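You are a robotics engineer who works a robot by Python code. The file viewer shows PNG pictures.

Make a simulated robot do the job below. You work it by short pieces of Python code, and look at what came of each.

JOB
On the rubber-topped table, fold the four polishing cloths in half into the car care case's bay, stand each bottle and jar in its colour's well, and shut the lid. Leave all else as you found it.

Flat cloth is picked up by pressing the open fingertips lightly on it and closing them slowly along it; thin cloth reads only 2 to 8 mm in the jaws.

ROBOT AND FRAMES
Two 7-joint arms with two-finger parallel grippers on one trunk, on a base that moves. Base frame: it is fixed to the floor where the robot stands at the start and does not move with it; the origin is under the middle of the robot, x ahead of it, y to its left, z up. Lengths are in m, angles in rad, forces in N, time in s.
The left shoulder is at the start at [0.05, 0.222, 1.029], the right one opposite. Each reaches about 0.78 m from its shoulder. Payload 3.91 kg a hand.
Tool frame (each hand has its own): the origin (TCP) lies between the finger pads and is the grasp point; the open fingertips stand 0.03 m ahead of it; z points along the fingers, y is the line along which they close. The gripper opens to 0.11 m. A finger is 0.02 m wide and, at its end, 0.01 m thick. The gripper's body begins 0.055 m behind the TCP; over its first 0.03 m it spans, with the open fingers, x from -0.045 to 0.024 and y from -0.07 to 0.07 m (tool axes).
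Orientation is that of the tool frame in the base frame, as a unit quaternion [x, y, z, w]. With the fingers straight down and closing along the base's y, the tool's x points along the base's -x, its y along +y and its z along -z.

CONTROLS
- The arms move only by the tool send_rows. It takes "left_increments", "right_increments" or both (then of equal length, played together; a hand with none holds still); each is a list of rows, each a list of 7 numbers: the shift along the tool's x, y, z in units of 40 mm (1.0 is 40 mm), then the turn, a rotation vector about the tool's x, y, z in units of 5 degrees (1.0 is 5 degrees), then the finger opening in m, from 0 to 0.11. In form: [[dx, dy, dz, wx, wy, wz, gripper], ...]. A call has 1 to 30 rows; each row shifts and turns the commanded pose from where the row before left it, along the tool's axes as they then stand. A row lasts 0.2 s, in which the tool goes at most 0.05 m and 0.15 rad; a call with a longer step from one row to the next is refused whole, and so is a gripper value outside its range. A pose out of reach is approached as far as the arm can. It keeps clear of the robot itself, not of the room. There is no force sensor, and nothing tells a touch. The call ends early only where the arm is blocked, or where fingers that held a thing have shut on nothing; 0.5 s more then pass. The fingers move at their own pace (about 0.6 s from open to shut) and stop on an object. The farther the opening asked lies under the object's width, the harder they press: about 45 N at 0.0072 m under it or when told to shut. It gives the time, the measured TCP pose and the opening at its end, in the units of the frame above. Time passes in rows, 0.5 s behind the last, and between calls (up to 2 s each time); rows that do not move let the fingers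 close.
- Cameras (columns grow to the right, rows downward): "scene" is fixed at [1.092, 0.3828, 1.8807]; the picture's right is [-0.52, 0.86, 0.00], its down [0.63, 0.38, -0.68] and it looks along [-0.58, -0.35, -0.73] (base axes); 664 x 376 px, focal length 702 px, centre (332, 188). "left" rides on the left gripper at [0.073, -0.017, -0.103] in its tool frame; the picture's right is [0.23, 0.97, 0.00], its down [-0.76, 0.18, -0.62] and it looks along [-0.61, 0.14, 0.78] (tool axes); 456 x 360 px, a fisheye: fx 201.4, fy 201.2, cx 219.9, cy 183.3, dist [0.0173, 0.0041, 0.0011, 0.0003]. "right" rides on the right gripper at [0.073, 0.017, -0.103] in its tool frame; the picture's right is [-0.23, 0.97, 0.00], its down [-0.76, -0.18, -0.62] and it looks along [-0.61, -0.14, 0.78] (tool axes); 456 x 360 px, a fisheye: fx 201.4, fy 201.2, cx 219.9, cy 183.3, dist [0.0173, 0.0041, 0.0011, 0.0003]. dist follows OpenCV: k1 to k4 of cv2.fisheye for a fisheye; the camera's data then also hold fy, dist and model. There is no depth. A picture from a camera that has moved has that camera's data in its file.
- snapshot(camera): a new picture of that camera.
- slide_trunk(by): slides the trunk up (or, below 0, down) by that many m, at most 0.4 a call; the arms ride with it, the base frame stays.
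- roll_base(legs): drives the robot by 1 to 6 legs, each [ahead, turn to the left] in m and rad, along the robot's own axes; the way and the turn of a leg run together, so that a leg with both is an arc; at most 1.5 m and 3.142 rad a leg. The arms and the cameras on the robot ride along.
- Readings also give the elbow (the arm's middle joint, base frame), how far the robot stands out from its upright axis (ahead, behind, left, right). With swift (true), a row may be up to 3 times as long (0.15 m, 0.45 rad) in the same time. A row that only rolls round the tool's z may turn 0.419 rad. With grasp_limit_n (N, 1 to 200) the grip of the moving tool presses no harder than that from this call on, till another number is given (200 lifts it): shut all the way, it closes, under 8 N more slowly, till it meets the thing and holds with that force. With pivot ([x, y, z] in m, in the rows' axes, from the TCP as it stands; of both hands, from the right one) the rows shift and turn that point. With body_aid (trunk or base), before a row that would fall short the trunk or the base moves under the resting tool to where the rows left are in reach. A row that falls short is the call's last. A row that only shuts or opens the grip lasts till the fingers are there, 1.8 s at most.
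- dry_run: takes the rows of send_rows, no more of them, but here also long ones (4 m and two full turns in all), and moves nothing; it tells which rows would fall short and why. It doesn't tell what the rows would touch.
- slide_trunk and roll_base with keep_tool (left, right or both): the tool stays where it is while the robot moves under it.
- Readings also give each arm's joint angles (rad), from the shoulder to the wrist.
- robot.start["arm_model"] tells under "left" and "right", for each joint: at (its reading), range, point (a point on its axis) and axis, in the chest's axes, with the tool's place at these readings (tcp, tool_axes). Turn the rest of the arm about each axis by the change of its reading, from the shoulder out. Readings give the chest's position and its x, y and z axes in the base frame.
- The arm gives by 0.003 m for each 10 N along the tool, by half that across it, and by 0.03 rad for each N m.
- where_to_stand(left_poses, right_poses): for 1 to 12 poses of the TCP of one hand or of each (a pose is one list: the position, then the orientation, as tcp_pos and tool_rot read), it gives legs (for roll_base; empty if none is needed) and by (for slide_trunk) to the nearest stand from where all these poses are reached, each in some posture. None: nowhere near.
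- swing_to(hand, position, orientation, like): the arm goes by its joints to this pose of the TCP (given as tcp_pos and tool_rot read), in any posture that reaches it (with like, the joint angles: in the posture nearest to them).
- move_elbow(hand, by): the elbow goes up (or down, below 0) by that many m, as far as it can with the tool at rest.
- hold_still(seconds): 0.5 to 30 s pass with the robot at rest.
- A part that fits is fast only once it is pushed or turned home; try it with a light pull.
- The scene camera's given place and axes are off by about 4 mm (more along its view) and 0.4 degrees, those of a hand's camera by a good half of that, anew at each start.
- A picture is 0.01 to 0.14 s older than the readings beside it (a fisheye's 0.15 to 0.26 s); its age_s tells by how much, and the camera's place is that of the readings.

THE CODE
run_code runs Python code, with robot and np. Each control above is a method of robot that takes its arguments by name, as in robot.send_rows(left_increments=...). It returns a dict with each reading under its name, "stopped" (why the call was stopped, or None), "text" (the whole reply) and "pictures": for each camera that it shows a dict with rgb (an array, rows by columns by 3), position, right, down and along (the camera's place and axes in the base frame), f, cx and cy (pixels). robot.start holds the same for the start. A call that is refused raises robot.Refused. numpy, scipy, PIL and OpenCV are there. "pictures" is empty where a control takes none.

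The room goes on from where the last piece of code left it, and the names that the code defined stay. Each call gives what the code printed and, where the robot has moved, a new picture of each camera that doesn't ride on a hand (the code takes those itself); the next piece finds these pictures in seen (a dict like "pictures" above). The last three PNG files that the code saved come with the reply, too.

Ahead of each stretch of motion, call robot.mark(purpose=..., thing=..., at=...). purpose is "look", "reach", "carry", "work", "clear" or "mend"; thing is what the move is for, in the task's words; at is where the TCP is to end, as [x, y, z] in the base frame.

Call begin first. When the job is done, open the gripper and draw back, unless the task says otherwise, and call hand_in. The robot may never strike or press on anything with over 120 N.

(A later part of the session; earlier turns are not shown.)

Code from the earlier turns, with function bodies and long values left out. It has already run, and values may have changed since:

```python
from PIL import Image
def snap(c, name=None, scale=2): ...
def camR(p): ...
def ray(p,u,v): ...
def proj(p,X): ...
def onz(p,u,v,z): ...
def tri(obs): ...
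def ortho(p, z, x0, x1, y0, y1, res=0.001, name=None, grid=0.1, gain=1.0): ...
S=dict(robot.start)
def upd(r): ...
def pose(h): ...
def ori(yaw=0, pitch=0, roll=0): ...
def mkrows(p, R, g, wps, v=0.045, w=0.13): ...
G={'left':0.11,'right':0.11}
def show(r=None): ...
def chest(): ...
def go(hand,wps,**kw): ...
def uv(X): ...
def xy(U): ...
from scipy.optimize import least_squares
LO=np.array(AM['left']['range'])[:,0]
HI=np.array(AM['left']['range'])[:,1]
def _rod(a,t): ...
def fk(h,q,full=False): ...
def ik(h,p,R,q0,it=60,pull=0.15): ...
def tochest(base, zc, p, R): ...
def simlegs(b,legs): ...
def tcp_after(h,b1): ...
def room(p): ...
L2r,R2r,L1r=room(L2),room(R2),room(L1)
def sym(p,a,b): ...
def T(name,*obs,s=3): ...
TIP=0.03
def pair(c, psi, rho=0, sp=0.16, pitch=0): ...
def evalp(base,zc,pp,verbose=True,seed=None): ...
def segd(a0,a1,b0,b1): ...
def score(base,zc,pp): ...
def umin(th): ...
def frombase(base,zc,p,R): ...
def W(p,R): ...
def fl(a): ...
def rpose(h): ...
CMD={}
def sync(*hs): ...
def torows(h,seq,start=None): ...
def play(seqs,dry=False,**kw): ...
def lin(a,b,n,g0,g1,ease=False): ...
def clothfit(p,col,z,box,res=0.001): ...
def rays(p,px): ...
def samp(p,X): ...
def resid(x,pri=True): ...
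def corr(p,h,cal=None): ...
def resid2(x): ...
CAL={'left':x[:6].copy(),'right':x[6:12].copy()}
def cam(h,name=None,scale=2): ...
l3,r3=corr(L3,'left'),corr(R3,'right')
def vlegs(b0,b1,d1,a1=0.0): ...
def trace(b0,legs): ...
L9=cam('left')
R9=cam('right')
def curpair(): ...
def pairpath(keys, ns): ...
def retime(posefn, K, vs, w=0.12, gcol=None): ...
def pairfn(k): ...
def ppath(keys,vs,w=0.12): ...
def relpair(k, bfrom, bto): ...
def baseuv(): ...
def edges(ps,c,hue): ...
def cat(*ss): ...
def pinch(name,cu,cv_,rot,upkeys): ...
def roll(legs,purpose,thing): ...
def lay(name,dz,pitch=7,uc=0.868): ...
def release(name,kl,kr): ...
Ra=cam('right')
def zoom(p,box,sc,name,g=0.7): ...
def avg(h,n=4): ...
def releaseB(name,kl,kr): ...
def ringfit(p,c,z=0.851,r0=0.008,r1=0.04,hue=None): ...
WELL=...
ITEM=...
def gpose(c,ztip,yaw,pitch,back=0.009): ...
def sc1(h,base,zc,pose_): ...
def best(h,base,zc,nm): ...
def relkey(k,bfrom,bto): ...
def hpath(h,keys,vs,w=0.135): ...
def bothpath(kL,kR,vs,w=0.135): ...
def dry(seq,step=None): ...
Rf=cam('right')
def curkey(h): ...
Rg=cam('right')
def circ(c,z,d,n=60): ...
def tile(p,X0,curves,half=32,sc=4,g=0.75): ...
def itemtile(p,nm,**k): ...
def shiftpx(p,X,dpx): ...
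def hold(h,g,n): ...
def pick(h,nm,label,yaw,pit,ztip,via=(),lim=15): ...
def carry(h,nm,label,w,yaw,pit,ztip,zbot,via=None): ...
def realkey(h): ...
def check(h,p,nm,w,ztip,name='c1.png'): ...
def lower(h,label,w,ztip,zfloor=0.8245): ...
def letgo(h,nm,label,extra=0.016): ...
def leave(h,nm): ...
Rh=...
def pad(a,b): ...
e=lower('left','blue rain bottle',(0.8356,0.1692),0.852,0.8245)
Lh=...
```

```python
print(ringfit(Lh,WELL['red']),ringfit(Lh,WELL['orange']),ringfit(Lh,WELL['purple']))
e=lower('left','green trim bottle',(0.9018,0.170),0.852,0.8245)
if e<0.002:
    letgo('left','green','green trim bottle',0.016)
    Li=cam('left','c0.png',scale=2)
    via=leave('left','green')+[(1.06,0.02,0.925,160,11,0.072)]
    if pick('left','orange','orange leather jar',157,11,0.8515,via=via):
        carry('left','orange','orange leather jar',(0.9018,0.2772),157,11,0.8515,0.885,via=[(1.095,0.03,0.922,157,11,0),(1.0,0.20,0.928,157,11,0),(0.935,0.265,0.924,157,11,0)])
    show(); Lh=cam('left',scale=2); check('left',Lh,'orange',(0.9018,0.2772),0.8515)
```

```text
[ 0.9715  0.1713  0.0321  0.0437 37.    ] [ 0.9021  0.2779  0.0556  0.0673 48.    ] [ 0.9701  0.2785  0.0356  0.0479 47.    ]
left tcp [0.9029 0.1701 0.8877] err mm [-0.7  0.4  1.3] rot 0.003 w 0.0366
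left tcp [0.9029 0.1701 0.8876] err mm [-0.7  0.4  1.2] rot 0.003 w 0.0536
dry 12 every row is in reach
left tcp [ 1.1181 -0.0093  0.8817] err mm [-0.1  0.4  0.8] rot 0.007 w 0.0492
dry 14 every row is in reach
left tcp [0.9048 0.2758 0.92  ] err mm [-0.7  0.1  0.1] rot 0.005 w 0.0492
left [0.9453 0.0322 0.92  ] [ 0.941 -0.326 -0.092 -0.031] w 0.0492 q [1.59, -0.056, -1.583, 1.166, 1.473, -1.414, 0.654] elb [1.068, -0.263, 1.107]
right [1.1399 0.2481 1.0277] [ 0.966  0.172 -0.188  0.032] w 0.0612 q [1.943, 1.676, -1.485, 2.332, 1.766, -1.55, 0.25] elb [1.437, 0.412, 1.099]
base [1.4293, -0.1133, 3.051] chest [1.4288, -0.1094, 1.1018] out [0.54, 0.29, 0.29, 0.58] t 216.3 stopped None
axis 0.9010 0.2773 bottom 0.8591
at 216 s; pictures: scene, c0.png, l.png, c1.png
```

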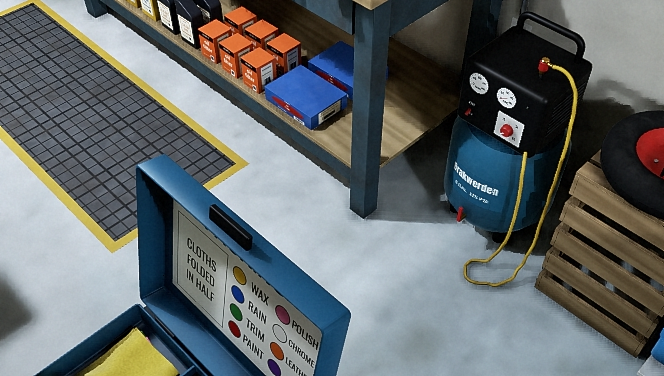

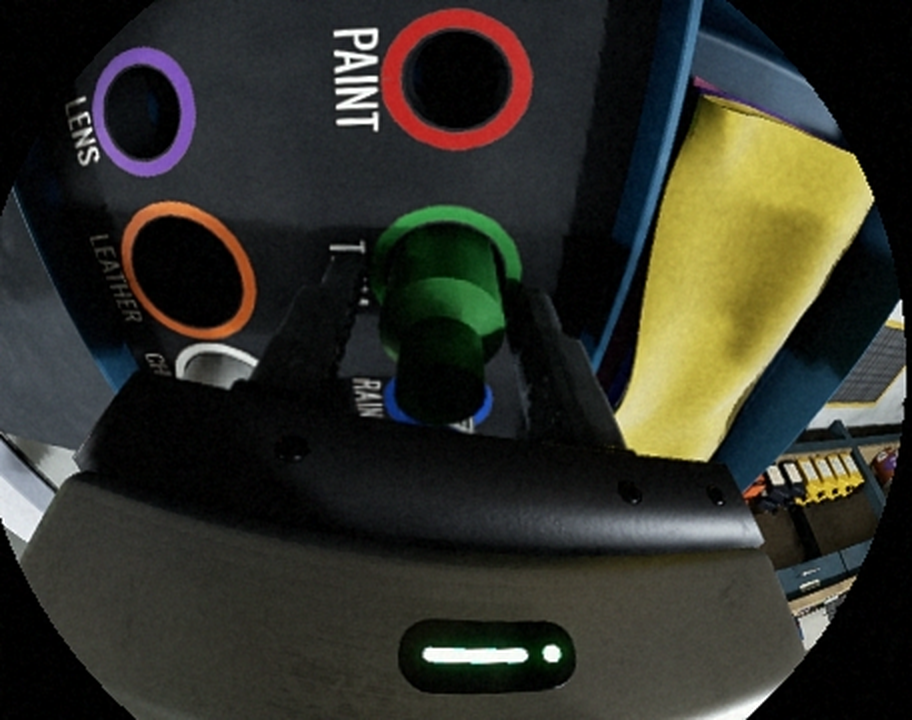

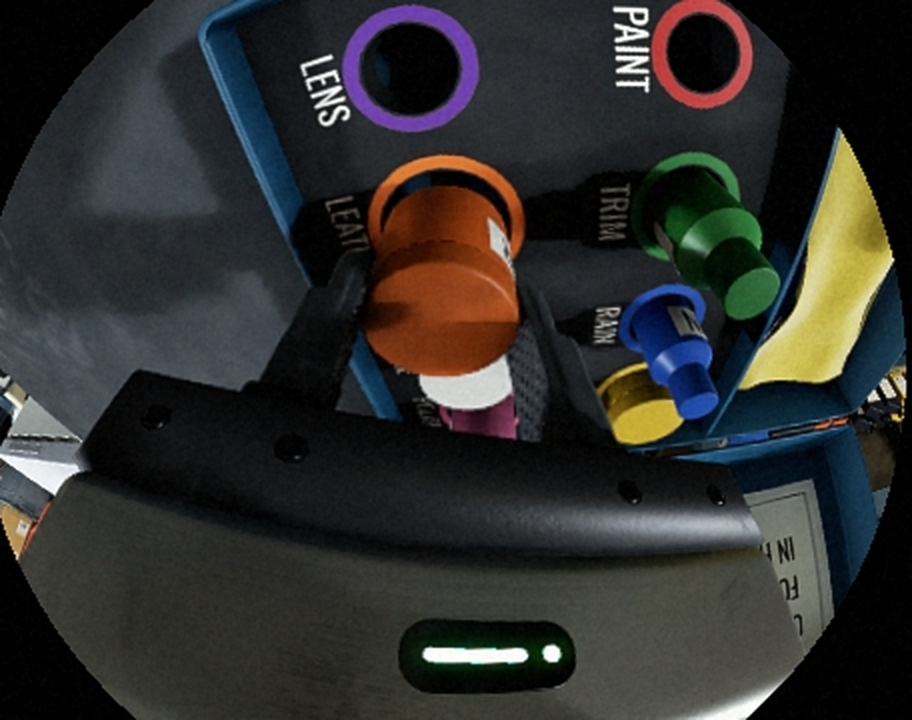

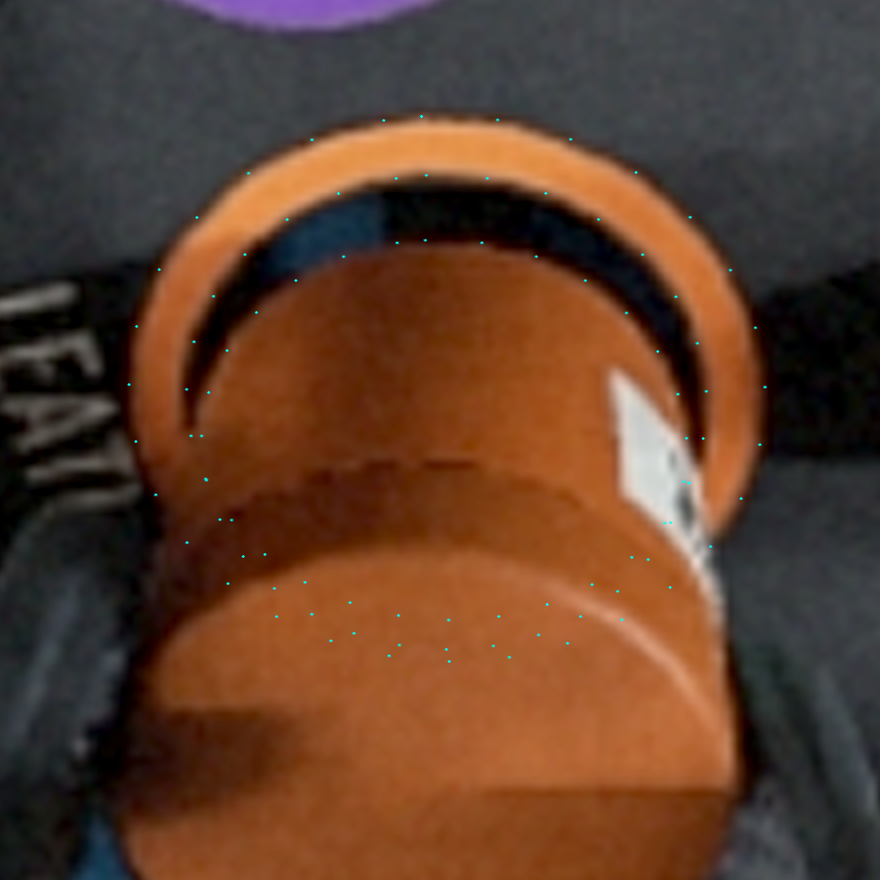

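```python
print(ringfit(Lh,WELL['purple']))
e=lower('left','orange leather jar',(0.9022,0.2772),0.8515,0.8245)
if e<0.002:
    letgo('left','orange','orange leather jar',0.013)
    Li=cam('left','c0.png',scale=2)
    ITEM['purple']=(1.1578,0.1506,0.896,0.030)
    via=leave('left','orange')+[(1.10,0.175,0.93,152,4,0.052)]
    if pick('left','purple','purple lens bottle',152,3,0.852,via=via):
        carry('left','purple','purple lens bottle',(0.9705,0.2782),156,3,0.852,0.885,via=[(1.12,0.165,0.922,152,3,0),(1.01,0.26,0.923,155,3,0)])
    show(); Lh=cam('left',scale=2); check('left',Lh,'purple',(0.9705,0.2782),0.852)
```

```text
[ 0.9698  0.2781  0.0359  0.0478 34.    ]
left tcp [0.9055 0.2758 0.8867] err mm [-0.4  0.1  1.3] rot 0.005 w 0.0492
left tcp [0.9054 0.2756 0.8867] err mm [-0.5 -0.   1.3] rot 0.005 w 0.0632
dry 13 every row is in reach
left tcp [1.1586 0.1501 0.8826] err mm [-0.1  0.   0.6] rot 0.006 w 0.0292
dry 11 every row is in reach
left tcp [0.9709 0.2775 0.9217] err mm [-0.7 -0.2  0.7] rot 0.001 w 0.029
left [1.0096 0.0168 0.9217] [ 0.942 -0.334 -0.025 -0.009] w 0.029 q [1.611, -0.019, -1.587, 1.363, 1.576, -1.527, 0.792] elb [1.066, -0.274, 1.113]
right [1.1399 0.2481 1.0278] [ 0.966  0.172 -0.188  0.032] w 0.0612 q [1.944, 1.674, -1.484, 2.332, 1.768, -1.553, 0.251] elb [1.436, 0.412, 1.099]
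base [1.4293, -0.1133, 3.051] chest [1.4289, -0.1094, 1.101] out [0.48, 0.29, 0.29, 0.58] t 225.8 stopped None
axis 0.9698 0.2780 bottom 0.8597
at 226 s; pictures: scene, c0.png, l.png, c1.png
```

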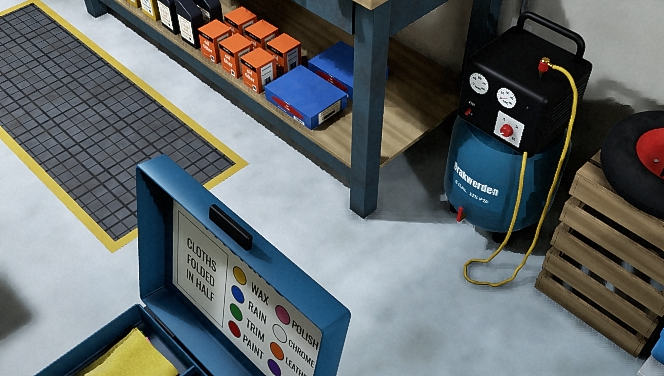

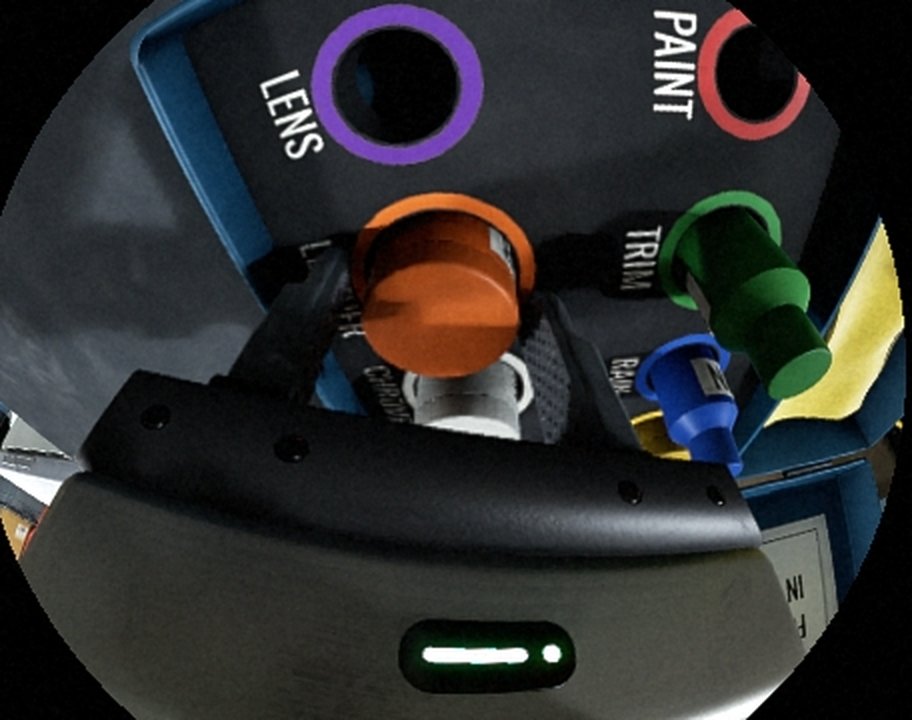

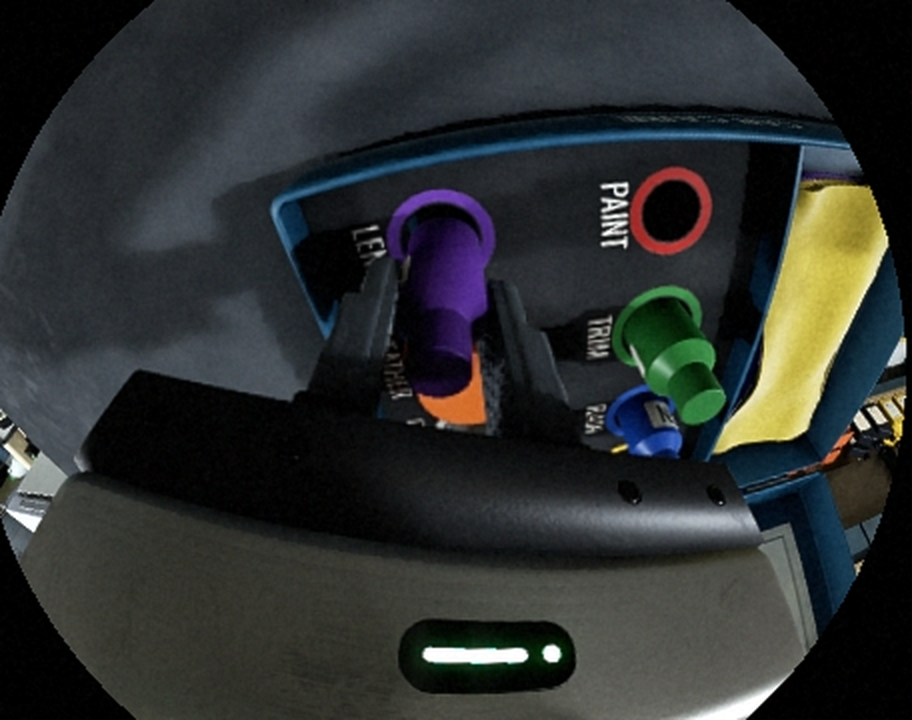

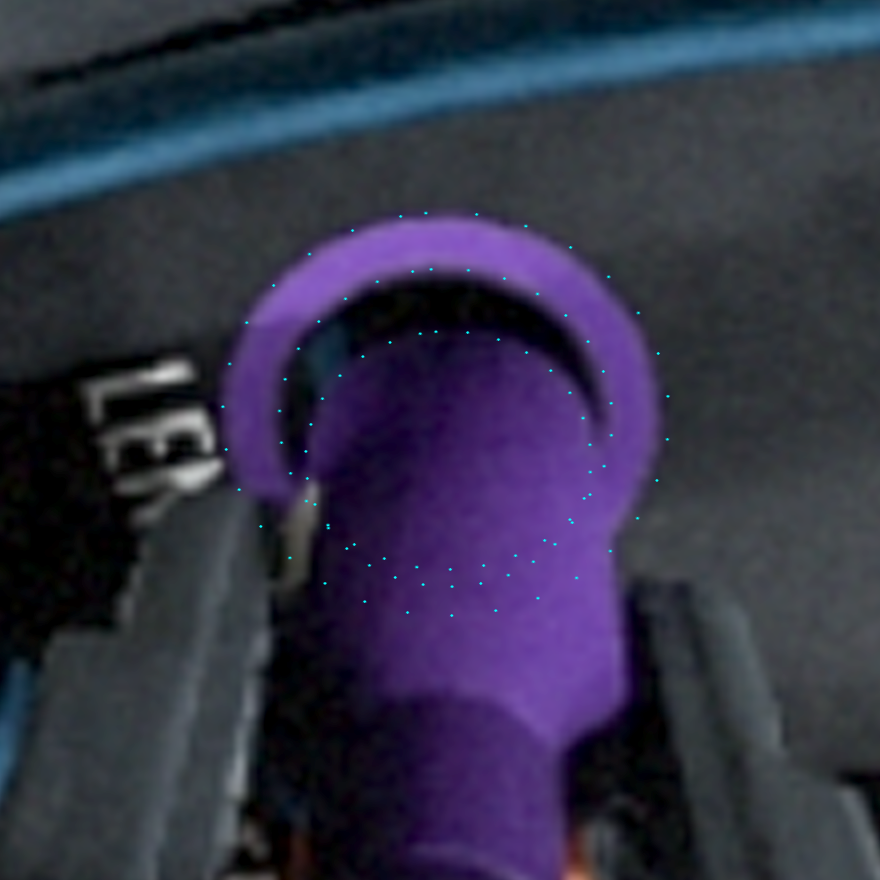

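```python
print(ringfit(Lh,WELL['red']))
e=lower('left','purple lens bottle',(0.9705,0.279),0.852,0.8245)
if e<0.002:
    letgo('left','purple','purple lens bottle',0.016)
    Li=cam('left','c0.png',scale=2)
    ITEM['red']=(1.1536,0.2314,0.895,0.026)
    via=leave('left','purple')+[(1.11,0.24,0.925,148,2,0.048)]
    if pick('left','red','red paint bottle',146,2,0.852,via=via):
        carry('left','red','red paint bottle',(0.9715,0.1712),166,2,0.852,0.885,via=[(1.115,0.222,0.922,149,2,0),(1.01,0.182,0.923,163,2,0)])
    show(); Lh=cam('left',scale=2); check('left',Lh,'red',(0.9715,0.1712),0.852)
```

```text
[ 0.9719  0.1711  0.032   0.0439 46.    ]
left tcp [0.9705 0.2784 0.8876] err mm [-1.  -0.2  1.1] rot 0.001 w 0.029
left tcp [0.9706 0.2785 0.8875] err mm [-0.9 -0.1  1. ] rot 0.001 w 0.046
dry 11 every row is in reach
left tcp [1.1538 0.2306 0.8828] err mm [-0.4 -0.4  0.8] rot 0.004 w 0.025
dry 10 every row is in reach
left tcp [0.9715 0.17   0.9223] err mm [-0.7 -1.   1.3] rot 0.003 w 0.025
left [ 0.9824 -0.0872  0.9223] [ 0.968 -0.252 -0.017 -0.005] w 0.025 q [1.618, 0.3, -1.592, 1.585, 1.59, -1.539, 0.864] elb [1.064, -0.369, 1.113]
right [1.1399 0.248  1.0278] [ 0.966  0.172 -0.188  0.032] w 0.0612 q [1.944, 1.672, -1.482, 2.33, 1.772, -1.555, 0.251] elb [1.436, 0.412, 1.098]
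base [1.4293, -0.1133, 3.051] chest [1.4289, -0.1094, 1.1002] out [0.49, 0.29, 0.35, 0.58] t 235.1 stopped None
axis 0.9708 0.1702 bottom 0.8603
at 235 s; pictures: scene, c0.png, l.png, c1.png
```

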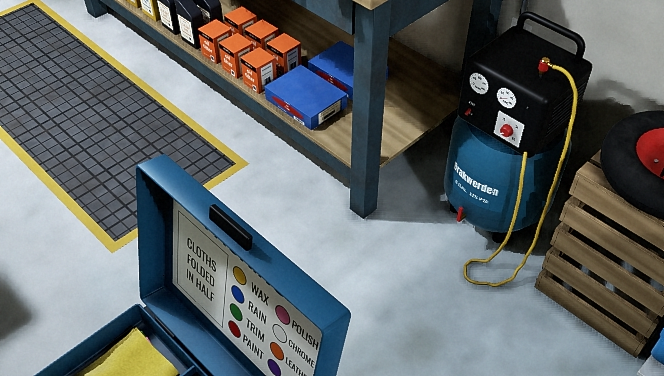

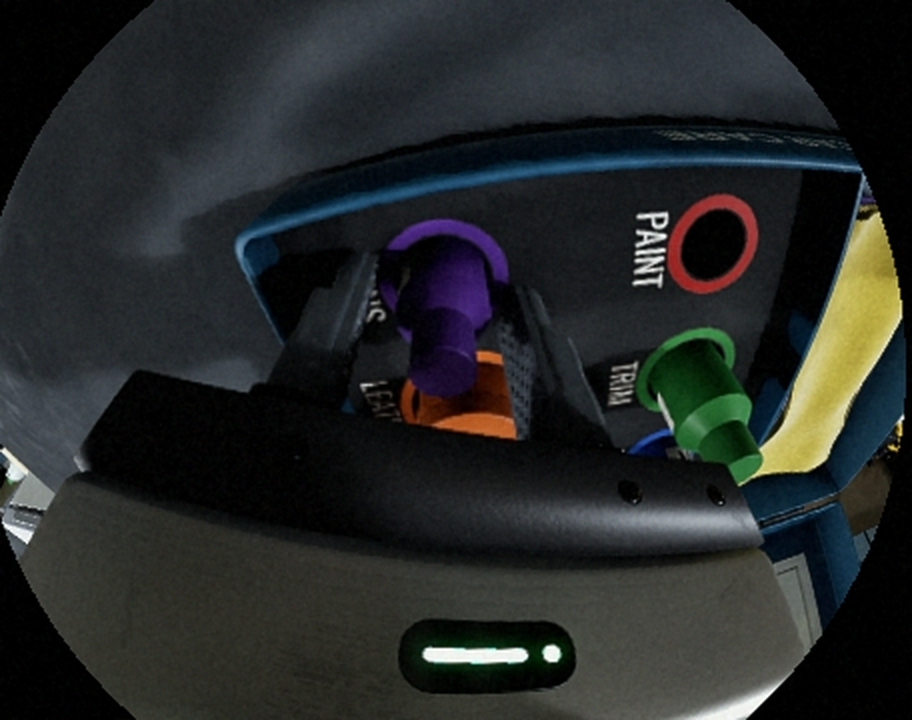

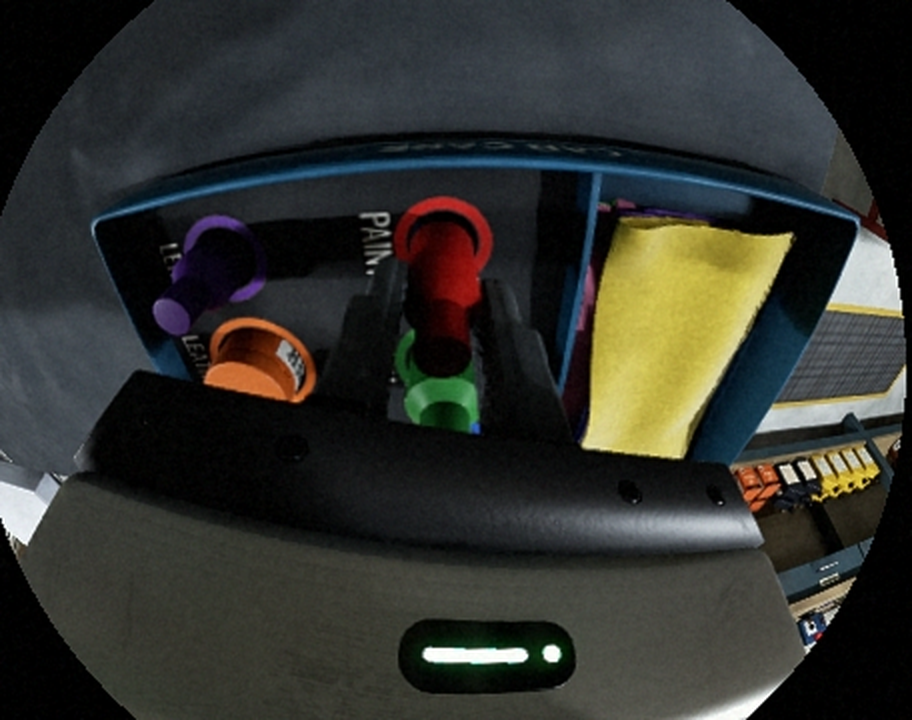

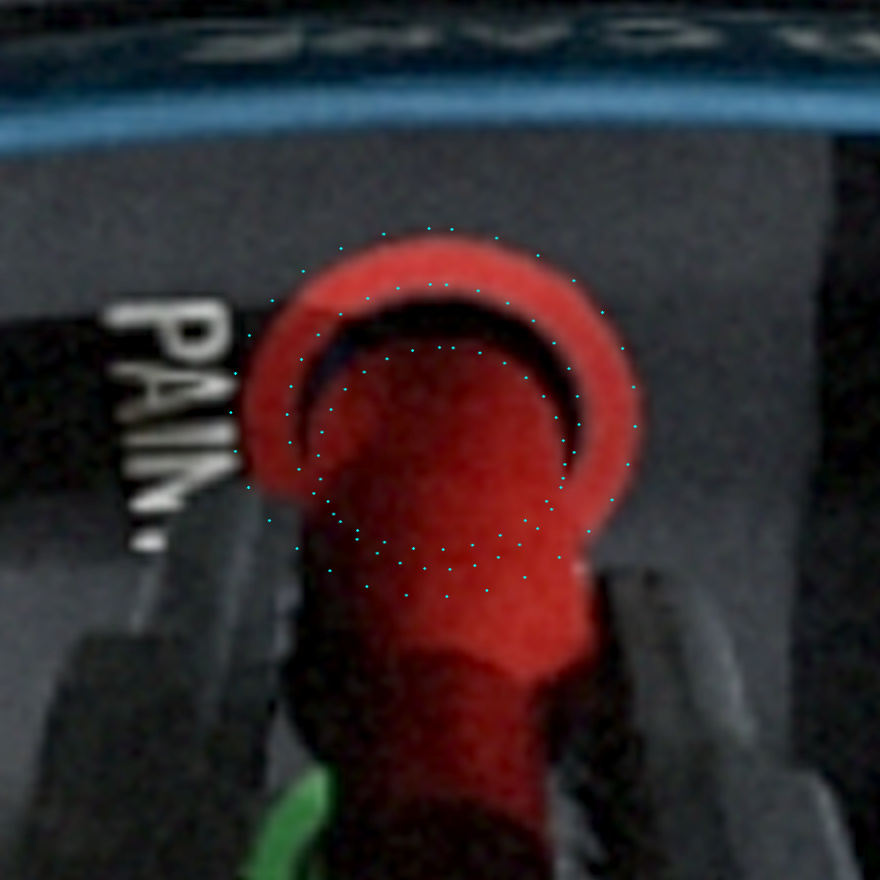

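```python
e=lower('left','red paint bottle',(0.9706,0.171),0.852,0.8245)
if e<0.002: letgo('left','red','red paint bottle',0.016)
Li=cam('left'); Rp=cam('right')
SCa=avg('scene',5); zoom(SCa,(190,190,275,265),12,'c1.png',0.5)
zoom(corr(L1r,'left'),(10,25,110,90),11,'c2.png',0.5)
```

```text
left tcp [0.9714 0.1701 0.8873] err mm [ 0.1 -0.7  0.8] rot 0.003 w 0.025
left tcp [0.9713 0.1702 0.8873] err mm [ 0.  -0.6  0.8] rot 0.003 w 0.042
at 237 s; pictures: scene, r.png, c1.png, c2.png
```

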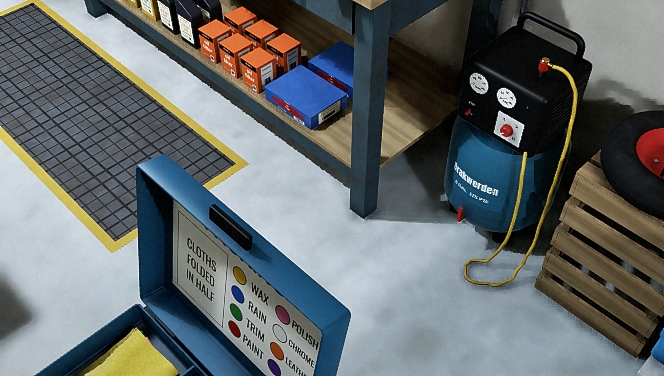

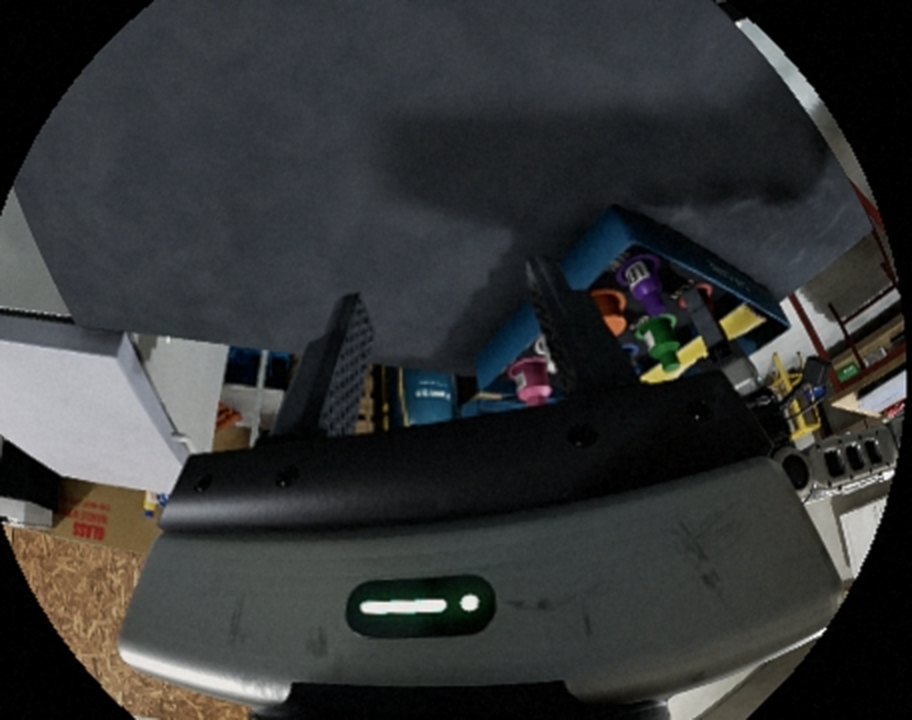

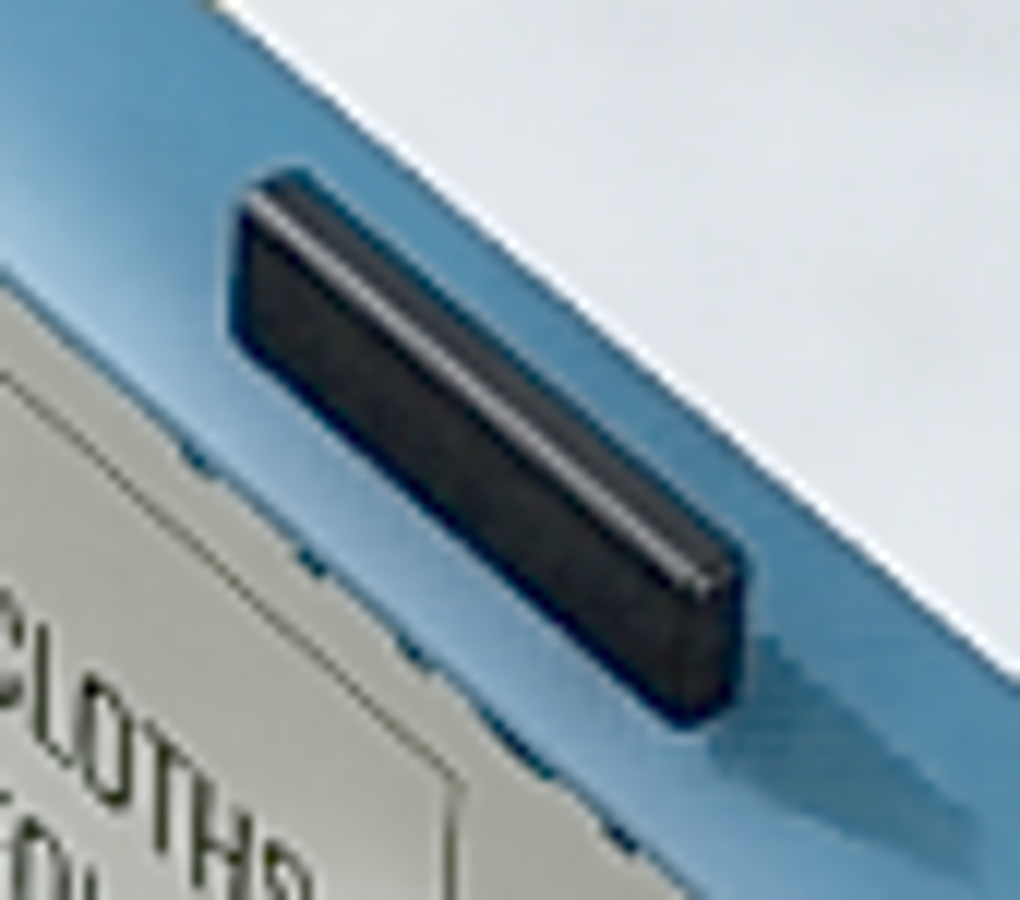

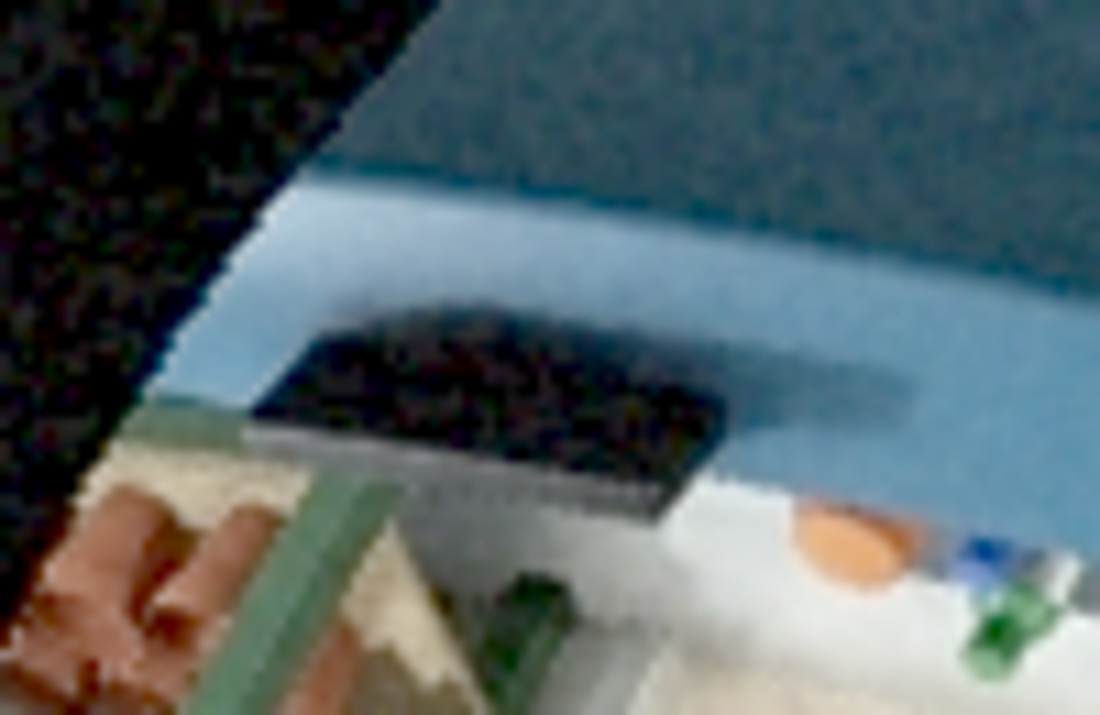

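```python
l1=corr(L1r,'left')
def sc_(a,b): return (190+a/12-0.5,190+b/12-0.5)
def l1_(a,b): return (10+a/11-0.5,25+b/11-0.5)
def s2(a,b): return (a/2-.25,b/2-.25)
def s3(a,b): return (a/3-1/3,b/3-1/3)
PTS={
'tab top front -v':[('S',sc_(236,200)),(l1,l1_(240,443))],
'tab top back -v':[('S',sc_(300,165)),(l1,l1_(245,420))],
'tab top front +v':[('S',sc_(700,595)),(l1,l1_(655,522))],
'tab top back +v':[('S',sc_(750,555)),(l1,l1_(668,500))],
'tab base back +v':[('S',sc_(738,695)),(l1,l1_(728,400))],
'card red':[('S',s2(469,657)),(l3,s3(846,283)),(r3,s3(1214,661)),(R9,s2(144,57)),(Rg,s2(824,399))],
'card green':[('S',s2(472,622)),(l3,s3(843,315)),(r3,s3(1226,686)),(Rg,s2(839,430))],
'card yellow':[('S',s2(479,550)),(l3,s3(835,384)),(r3,s3(1251,742)),(Rg,s2(867,496))],
'card purple':[('S',s2(547,735)),(l3,s3(767,259))],
'card pink':[('S',s2(565,629)),(l3,s3(751,362))],
'lid rim top -v':[('S',s2(273,333)),(l3,s3(997,515))],
'lid rim top +v':[('S',s2(647,672)),(l3,s3(629,438)),(l1,s3(478,268))],
'lid back top +v':[('S',s2(703,625)),(l1,s3(497,200))],
'lid rim bottom -v':[('S',s2(282,598)),(R9,s2(200,266)),(Ra,s2(388,130))] if False else [('S',s2(282,598)),(R9,s2(200,266)),(Rf,s2(163,191))],
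'case back -v':[('S',s2(277,608)),(R9,s2(210,268)),(Rf,s2(174,200)),(L9,s2(622,372))],
}
names=list(PTS); X0=np.array([tri([((SCa if isinstance(p,str) else p),*q) for p,q in PTS[n]])[0] for n in names])
def rs(x):
    Sx=corr(SCa,None,x[:6]); X=x[6:].reshape(-1,3); r=[x[:2]/0.004,[x[2]/0.008],x[3:6]/0.007]
    for n,Xi in zip(names,X):
        for p,q in PTS[n]: r.append((proj(Sx if isinstance(p,str) else p,Xi)-q)/0.7)
    return np.concatenate(r)
so=least_squares(rs,np.r_[np.zeros(6),X0.ravel()],loss='soft_l1'); print(so.x[:6],np.abs(so.fun).max())
CAL['scene']=so.x[:6]; SCc=corr(SCa,'scene')
XP=dict(zip(names,so.x[6:].reshape(-1,3)))
for n in names: print(n,XP[n])
zoom(Rh if False else Rf,(60,0,430,130),4,'c1.png',0.55)
```

```text
[ 0.0001 -0.002   0.004  -0.0021  0.0047 -0.0023] 5.34704345326365
tab top front -v [0.6428 0.0976 1.177 ]
tab top back -v [0.6355 0.1003 1.1781]
tab top front +v [0.642  0.1775 1.1788]
tab top back +v [0.6355 0.1789 1.1797]
tab base back +v [0.6387 0.1779 1.1578]
card red [0.6606 0.1355 0.9343]
card green [0.6513 0.1338 0.9721]
card yellow [0.6355 0.1339 1.05  ]
card purple [0.661  0.2287 0.9374]
card pink [0.6351 0.2275 1.0515]
lid rim top -v [ 0.664  -0.0501  1.1577]
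lid rim top +v [0.6598 0.3356 1.157 ]
lid back top +v [0.6091 0.331  1.1467]
lid rim bottom -v [ 0.7204 -0.0497  0.8777]
case back -v [ 0.7281 -0.0502  0.8708]
at 237 s; pictures: c1.png
```

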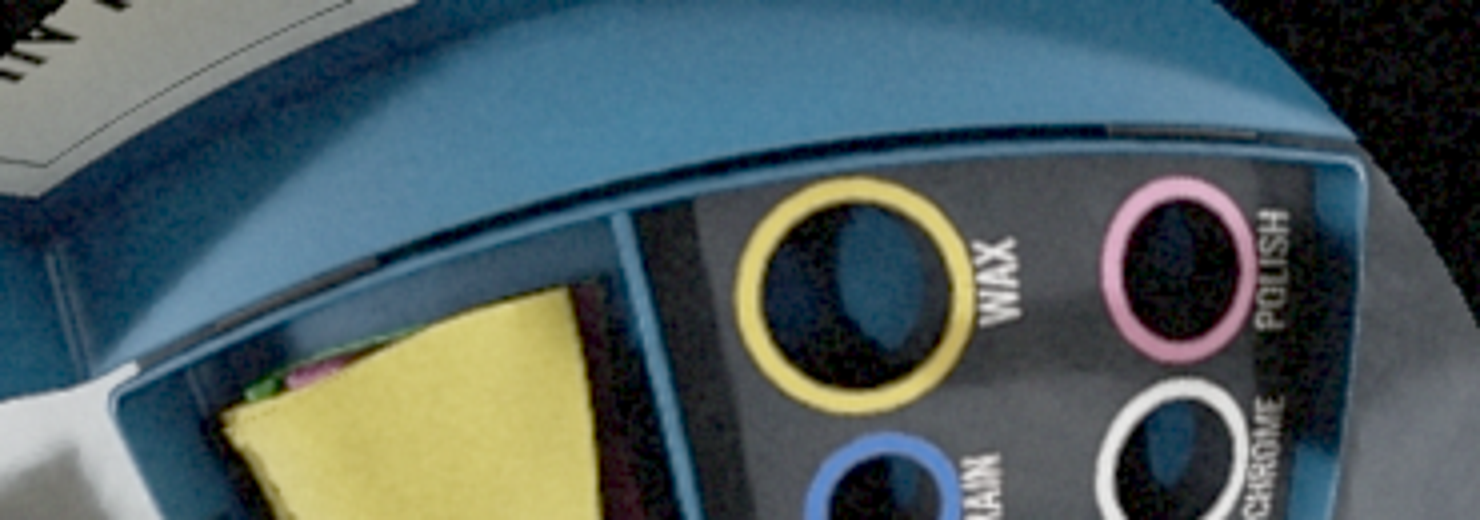

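```python
H=np.array([0.720,0.871]); RT,NT,VT=0.3085,0.0164,0.139; A0=101.8; BK=0.006
def tabpt(a,r=None,n=None):
    r=RT if r is None else r; n=NT if n is None else n
    a=np.radians(a); q=H+r*np.array([np.cos(a),np.sin(a)])+n*np.array([-np.sin(a),np.cos(a)]); return np.array([q[0],VT,q[1]])
def lidpose(a,pit,off=0,yaw=180.5):
    R=ori(yaw,pit); return tabpt(a)-(TIP-BK+off)*R.apply([0,0,1]),R
b0=baseuv()
for base,zc,p0,p1 in [(b0,1.19,76,52),(b0,1.22,72,55),((b0[0],b0[1],176),1.10,62,32),((1.375,0.254,188),1.2,60,50)]:
    print(base,zc); q=np.array(S['left_joint angles'])
    for a in (102,85,65,45,25,0):
        pit=p1+(p0-p1)*a/102; p,R=tochest(base,zc,*lidpose(a,pit)); q,ep,er,el=ik('left',p,R,q); mg=np.minimum(q-LO,HI-q)
        print('  ',a,np.round(q,2),'err %.3f'%ep,'m %.2f j%d'%(mg.min(),mg.argmin()+1),'elb',np.round(el,2),'wrist',np.round(p-0.19*R.apply([0,0,1]),2))
```

```text
[  1.4099   0.2605 189.8094] 1.19
   102 [ 1.48 -0.04 -1.14  0.72  0.29 -0.7   0.9 ] err 0.000 m 0.36 j2 elb [ 0.35  0.19 -0.02] wrist [0.57 0.02 0.03]
   85 [ 1.38  0.2  -1.1   1.36  0.31 -1.12  0.94] err 0.000 m 0.60 j2 elb [ 0.34  0.26 -0.05] wrist [0.49 0.04 0.06]
   65 [ 1.35  0.38 -1.15  1.85  0.38 -1.44  1.1 ] err 0.000 m 0.57 j6 elb [ 0.33  0.32 -0.05] wrist [0.39 0.05 0.05]
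   45 [ 1.29  0.49 -1.26  2.2   0.38 -1.63  1.28] err 0.000 m 0.32 j4 elb [ 0.31  0.35 -0.07] wrist [0.31 0.07 0.01]
   25 [ 0.9   0.5  -1.23  2.37  0.1  -1.74  1.21] err 0.000 m 0.14 j4 elb [ 0.27  0.35 -0.16] wrist [ 0.25  0.08 -0.06]
   0 [ 0.24  0.44 -1.02  2.26 -0.29 -1.45  0.94] err 0.000 m 0.25 j4 elb [ 0.13  0.33 -0.27] wrist [ 0.23  0.08 -0.17]
[  1.4099   0.2605 189.8094] 1.22
   102 [ 1.46 -0.06 -1.15  0.68  0.35 -0.7   0.85] err 0.000 m 0.34 j2 elb [ 0.35  0.19 -0.03] wrist [0.58 0.02 0.02]
   85 [ 1.35  0.2  -1.11  1.35  0.32 -1.12  0.94] err 0.000 m 0.60 j2 elb [ 0.34  0.26 -0.06] wrist [0.49 0.04 0.04]
   65 [ 1.27  0.38 -1.14  1.85  0.33 -1.42  1.08] err 0.000 m 0.58 j6 elb [ 0.32  0.31 -0.08] wrist [0.39 0.05 0.03]
   45 [ 1.1   0.47 -1.18  2.19  0.23 -1.62  1.19] err 0.000 m 0.32 j4 elb [ 0.3   0.34 -0.12] wrist [ 0.31  0.07 -0.02]
   25 [ 0.57  0.43 -1.05  2.34 -0.14 -1.63  0.98] err 0.000 m 0.17 j4 elb [ 0.21  0.33 -0.23] wrist [ 0.25  0.08 -0.09]
   0 [ 0.07  0.41 -0.94  2.18 -0.43 -1.25  0.91] err 0.000 m 0.33 j4 elb [ 0.08  0.32 -0.28] wrist [ 0.22  0.08 -0.21]
(np.float64(1.4099219813250807), np.float64(0.2604906650464815), 176) 1.1
   102 [ 1.71  0.26 -1.12  0.83  0.72 -1.11  0.63] err 0.000 m 0.66 j2 elb [0.34 0.28 0.05] wrist [0.57 0.16 0.17]
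   85 [ 1.75  0.46 -1.17  1.32  0.84 -1.43  0.82] err 0.000 m 0.58 j6 elb [0.32 0.34 0.06] wrist [0.49 0.15 0.2 ]
   65 [ 1.89  0.66 -1.33  1.76  1.08 -1.59  1.1 ] err 0.000 m 0.42 j6 elb [0.28 0.39 0.08] wrist [0.4  0.15 0.19]
   45 [ 1.95  0.78 -1.43  2.12  1.24 -1.65  1.37] err 0.000 m 0.36 j6 elb [0.26 0.42 0.09] wrist [0.32 0.14 0.15]
   25 [ 1.87  0.82 -1.51  2.39  1.22 -1.66  1.62] err 0.000 m 0.12 j4 elb [0.26 0.43 0.06] wrist [0.27 0.14 0.08]
   0 [ 1.41  0.83 -1.56  2.48  0.87 -1.67  1.7 ] err 0.000 m 0.03 j4 elb [ 0.26  0.43 -0.03] wrist [ 0.26  0.14 -0.03]
(1.375, 0.254, 188) 1.2
   102 [ 1.56  0.05 -1.19  0.86  0.65 -1.01  0.75] err 0.000 m 0.45 j2 elb [0.35 0.22 0.  ] wrist [0.56 0.04 0.08]
   85 [ 1.54  0.28 -1.22  1.44  0.65 -1.31  0.97] err 0.000 m 0.68 j2 elb [ 0.34  0.29 -0.  ] wrist [0.47 0.05 0.09]
   65 [ 1.59  0.47 -1.34  1.92  0.73 -1.5   1.25] err 0.000 m 0.50 j6 elb [0.32 0.34 0.01] wrist [0.37 0.06 0.08]
   45 [ 1.56  0.55 -1.46  2.28  0.68 -1.65  1.52] err 0.000 m 0.23 j4 elb [ 0.31  0.36 -0.  ] wrist [0.29 0.07 0.03]
   25 [ 1.16  0.54 -1.47  2.47  0.32 -1.83  1.51] err 0.000 m 0.04 j4 elb [ 0.29  0.36 -0.1 ] wrist [ 0.23  0.08 -0.05]
   0 [ 0.2   0.5  -1.1   2.34 -0.35 -1.52  1.02] err 0.000 m 0.17 j4 elb [ 0.11  0.35 -0.26] wrist [ 0.2   0.09 -0.18]
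at 237 s; pictures: none, as the robot has not moved
```

```python
robot.mark(purpose='clear',thing='red paint bottle',at=fl(np.array(S['left_tcp_pos'])+[0,0,0.11]))
r=upd(robot.slide_trunk(by=0.11)); sync(); show()
Lj=cam('left',scale=3)
P0,P1=73,45
def tipkey(pose_,g,yaw=180.5,pit=0):
    p,R=pose_; z=R.apply([0,0,1]); a=p+(TIP-0.009)*z; return (a[0],a[1],a[2]+0.009*z[2],yaw,pit,g)
kpre=tipkey(lidpose(A0,P0,0.05),0.11,180.5,P0); print(np.round(kpre,3))
s_pre=hpath('left',[curkey('left'),(0.86,0.15,1.09,175,38,0.085),kpre],[0.042,0.035])
arc=[(*lidpose(a,P1+(P0-P1)*a/A0),0.0) for a in np.linspace(A0,0,15)]
dry({'left':s_pre['left'][1::2]+[s_pre['left'][-1]]+arc})
```

```text
left [ 0.9817 -0.0866  0.9965] [ 0.968 -0.252 -0.017 -0.005] w 0.042 q [1.569, 0.297, -1.644, 1.578, 1.543, -1.473, 0.866] elb [1.064, -0.368, 1.208]
right [1.14   0.2483 1.1364] [ 0.966  0.172 -0.188  0.033] w 0.0612 q [1.932, 1.674, -1.473, 2.332, 1.77, -1.552, 0.25] elb [1.437, 0.412, 1.208]
base [1.4293, -0.1133, 3.051] chest [1.4287, -0.1093, 1.2098] out [0.49, 0.29, 0.35, 0.58] t 239.2 stopped None
[  0.692   0.139   1.182 180.5    73.      0.11 ]
dry 21 every row is in reach
at 239 s; pictures: scene, l.png
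```

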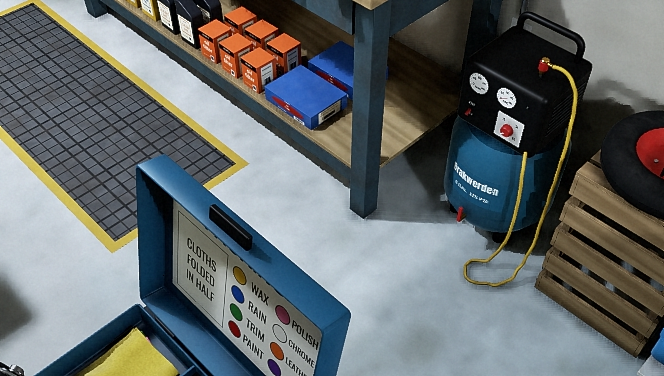

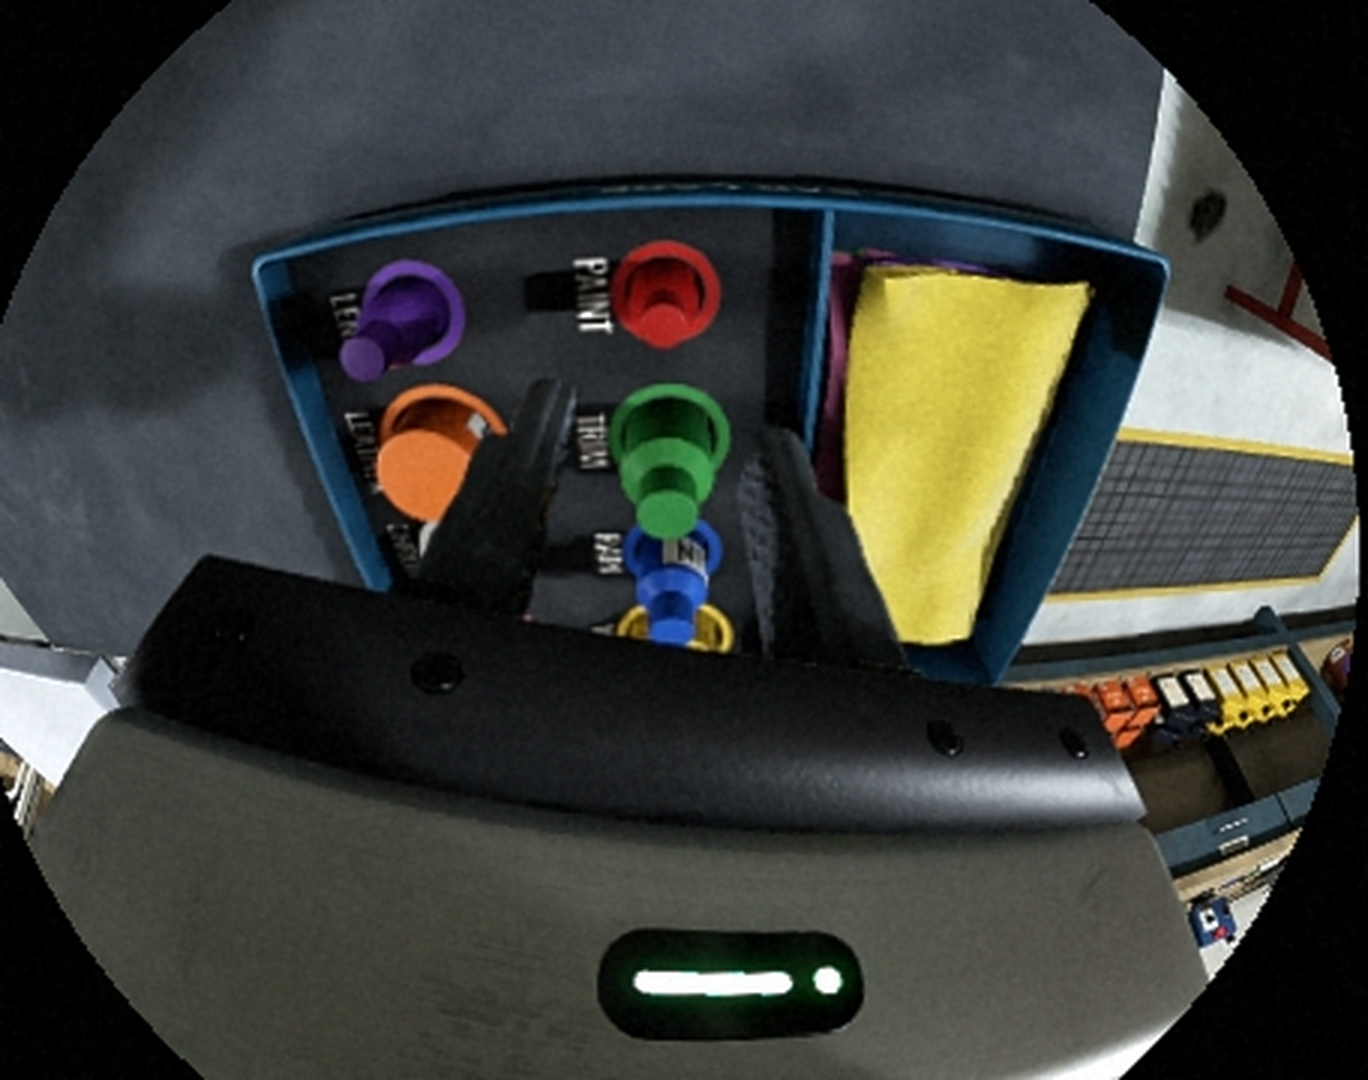

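```python
robot.mark(purpose='reach',thing='lid',at=fl(xy(s_pre['left'][-1][0])))
play(s_pre); show()
Lk=cam('left',scale=2)
def tabbox(a):
    out=[]
    for r in (0.2925,0.3175):
        for n in (NT-0.004,NT+0.004):
            out.append(np.array([tabpt(a,r,n)+[0,dv,0] for dv in np.linspace(-0.04,0.04,21)]))
    for r,n in ((0.2922,-0.0015),(0.2922,0.052)): out.append(np.array([tabpt(a,r,n)+[0,dv+0.003,0] for dv in np.linspace(-0.193,0.193,121)]))
    return out
Image.fromarray(tile(Lk,tabpt(A0),tabbox(A0),half=90,sc=6,g=0.6)).save('c1.png')
SCn=corr(room(snap('scene','s.png',2)),'scene')
```

```text
left tcp [0.7125 0.1386 1.1932] err mm [ 0.9 -1.   1.9] rot 0.006 w 0.109
left [ 0.7241 -0.0505  1.1932] [ 0.798 -0.101 -0.59  -0.072] w 0.109 q [1.682, 0.18, -1.621, 1.134, 0.534, -0.845, 1.264] elb [1.063, -0.333, 1.241]
right [1.14   0.2482 1.1375] [ 0.966  0.172 -0.189  0.032] w 0.0612 q [1.937, 1.672, -1.47, 2.328, 1.773, -1.557, 0.251] elb [1.436, 0.412, 1.207]
base [1.4293, -0.1133, 3.051] chest [1.4289, -0.1094, 1.2088] out [0.75, 0.29, 0.32, 0.58] t 241.9 stopped None
at 242 s; pictures: scene, l.png, c1.png, s.png
```

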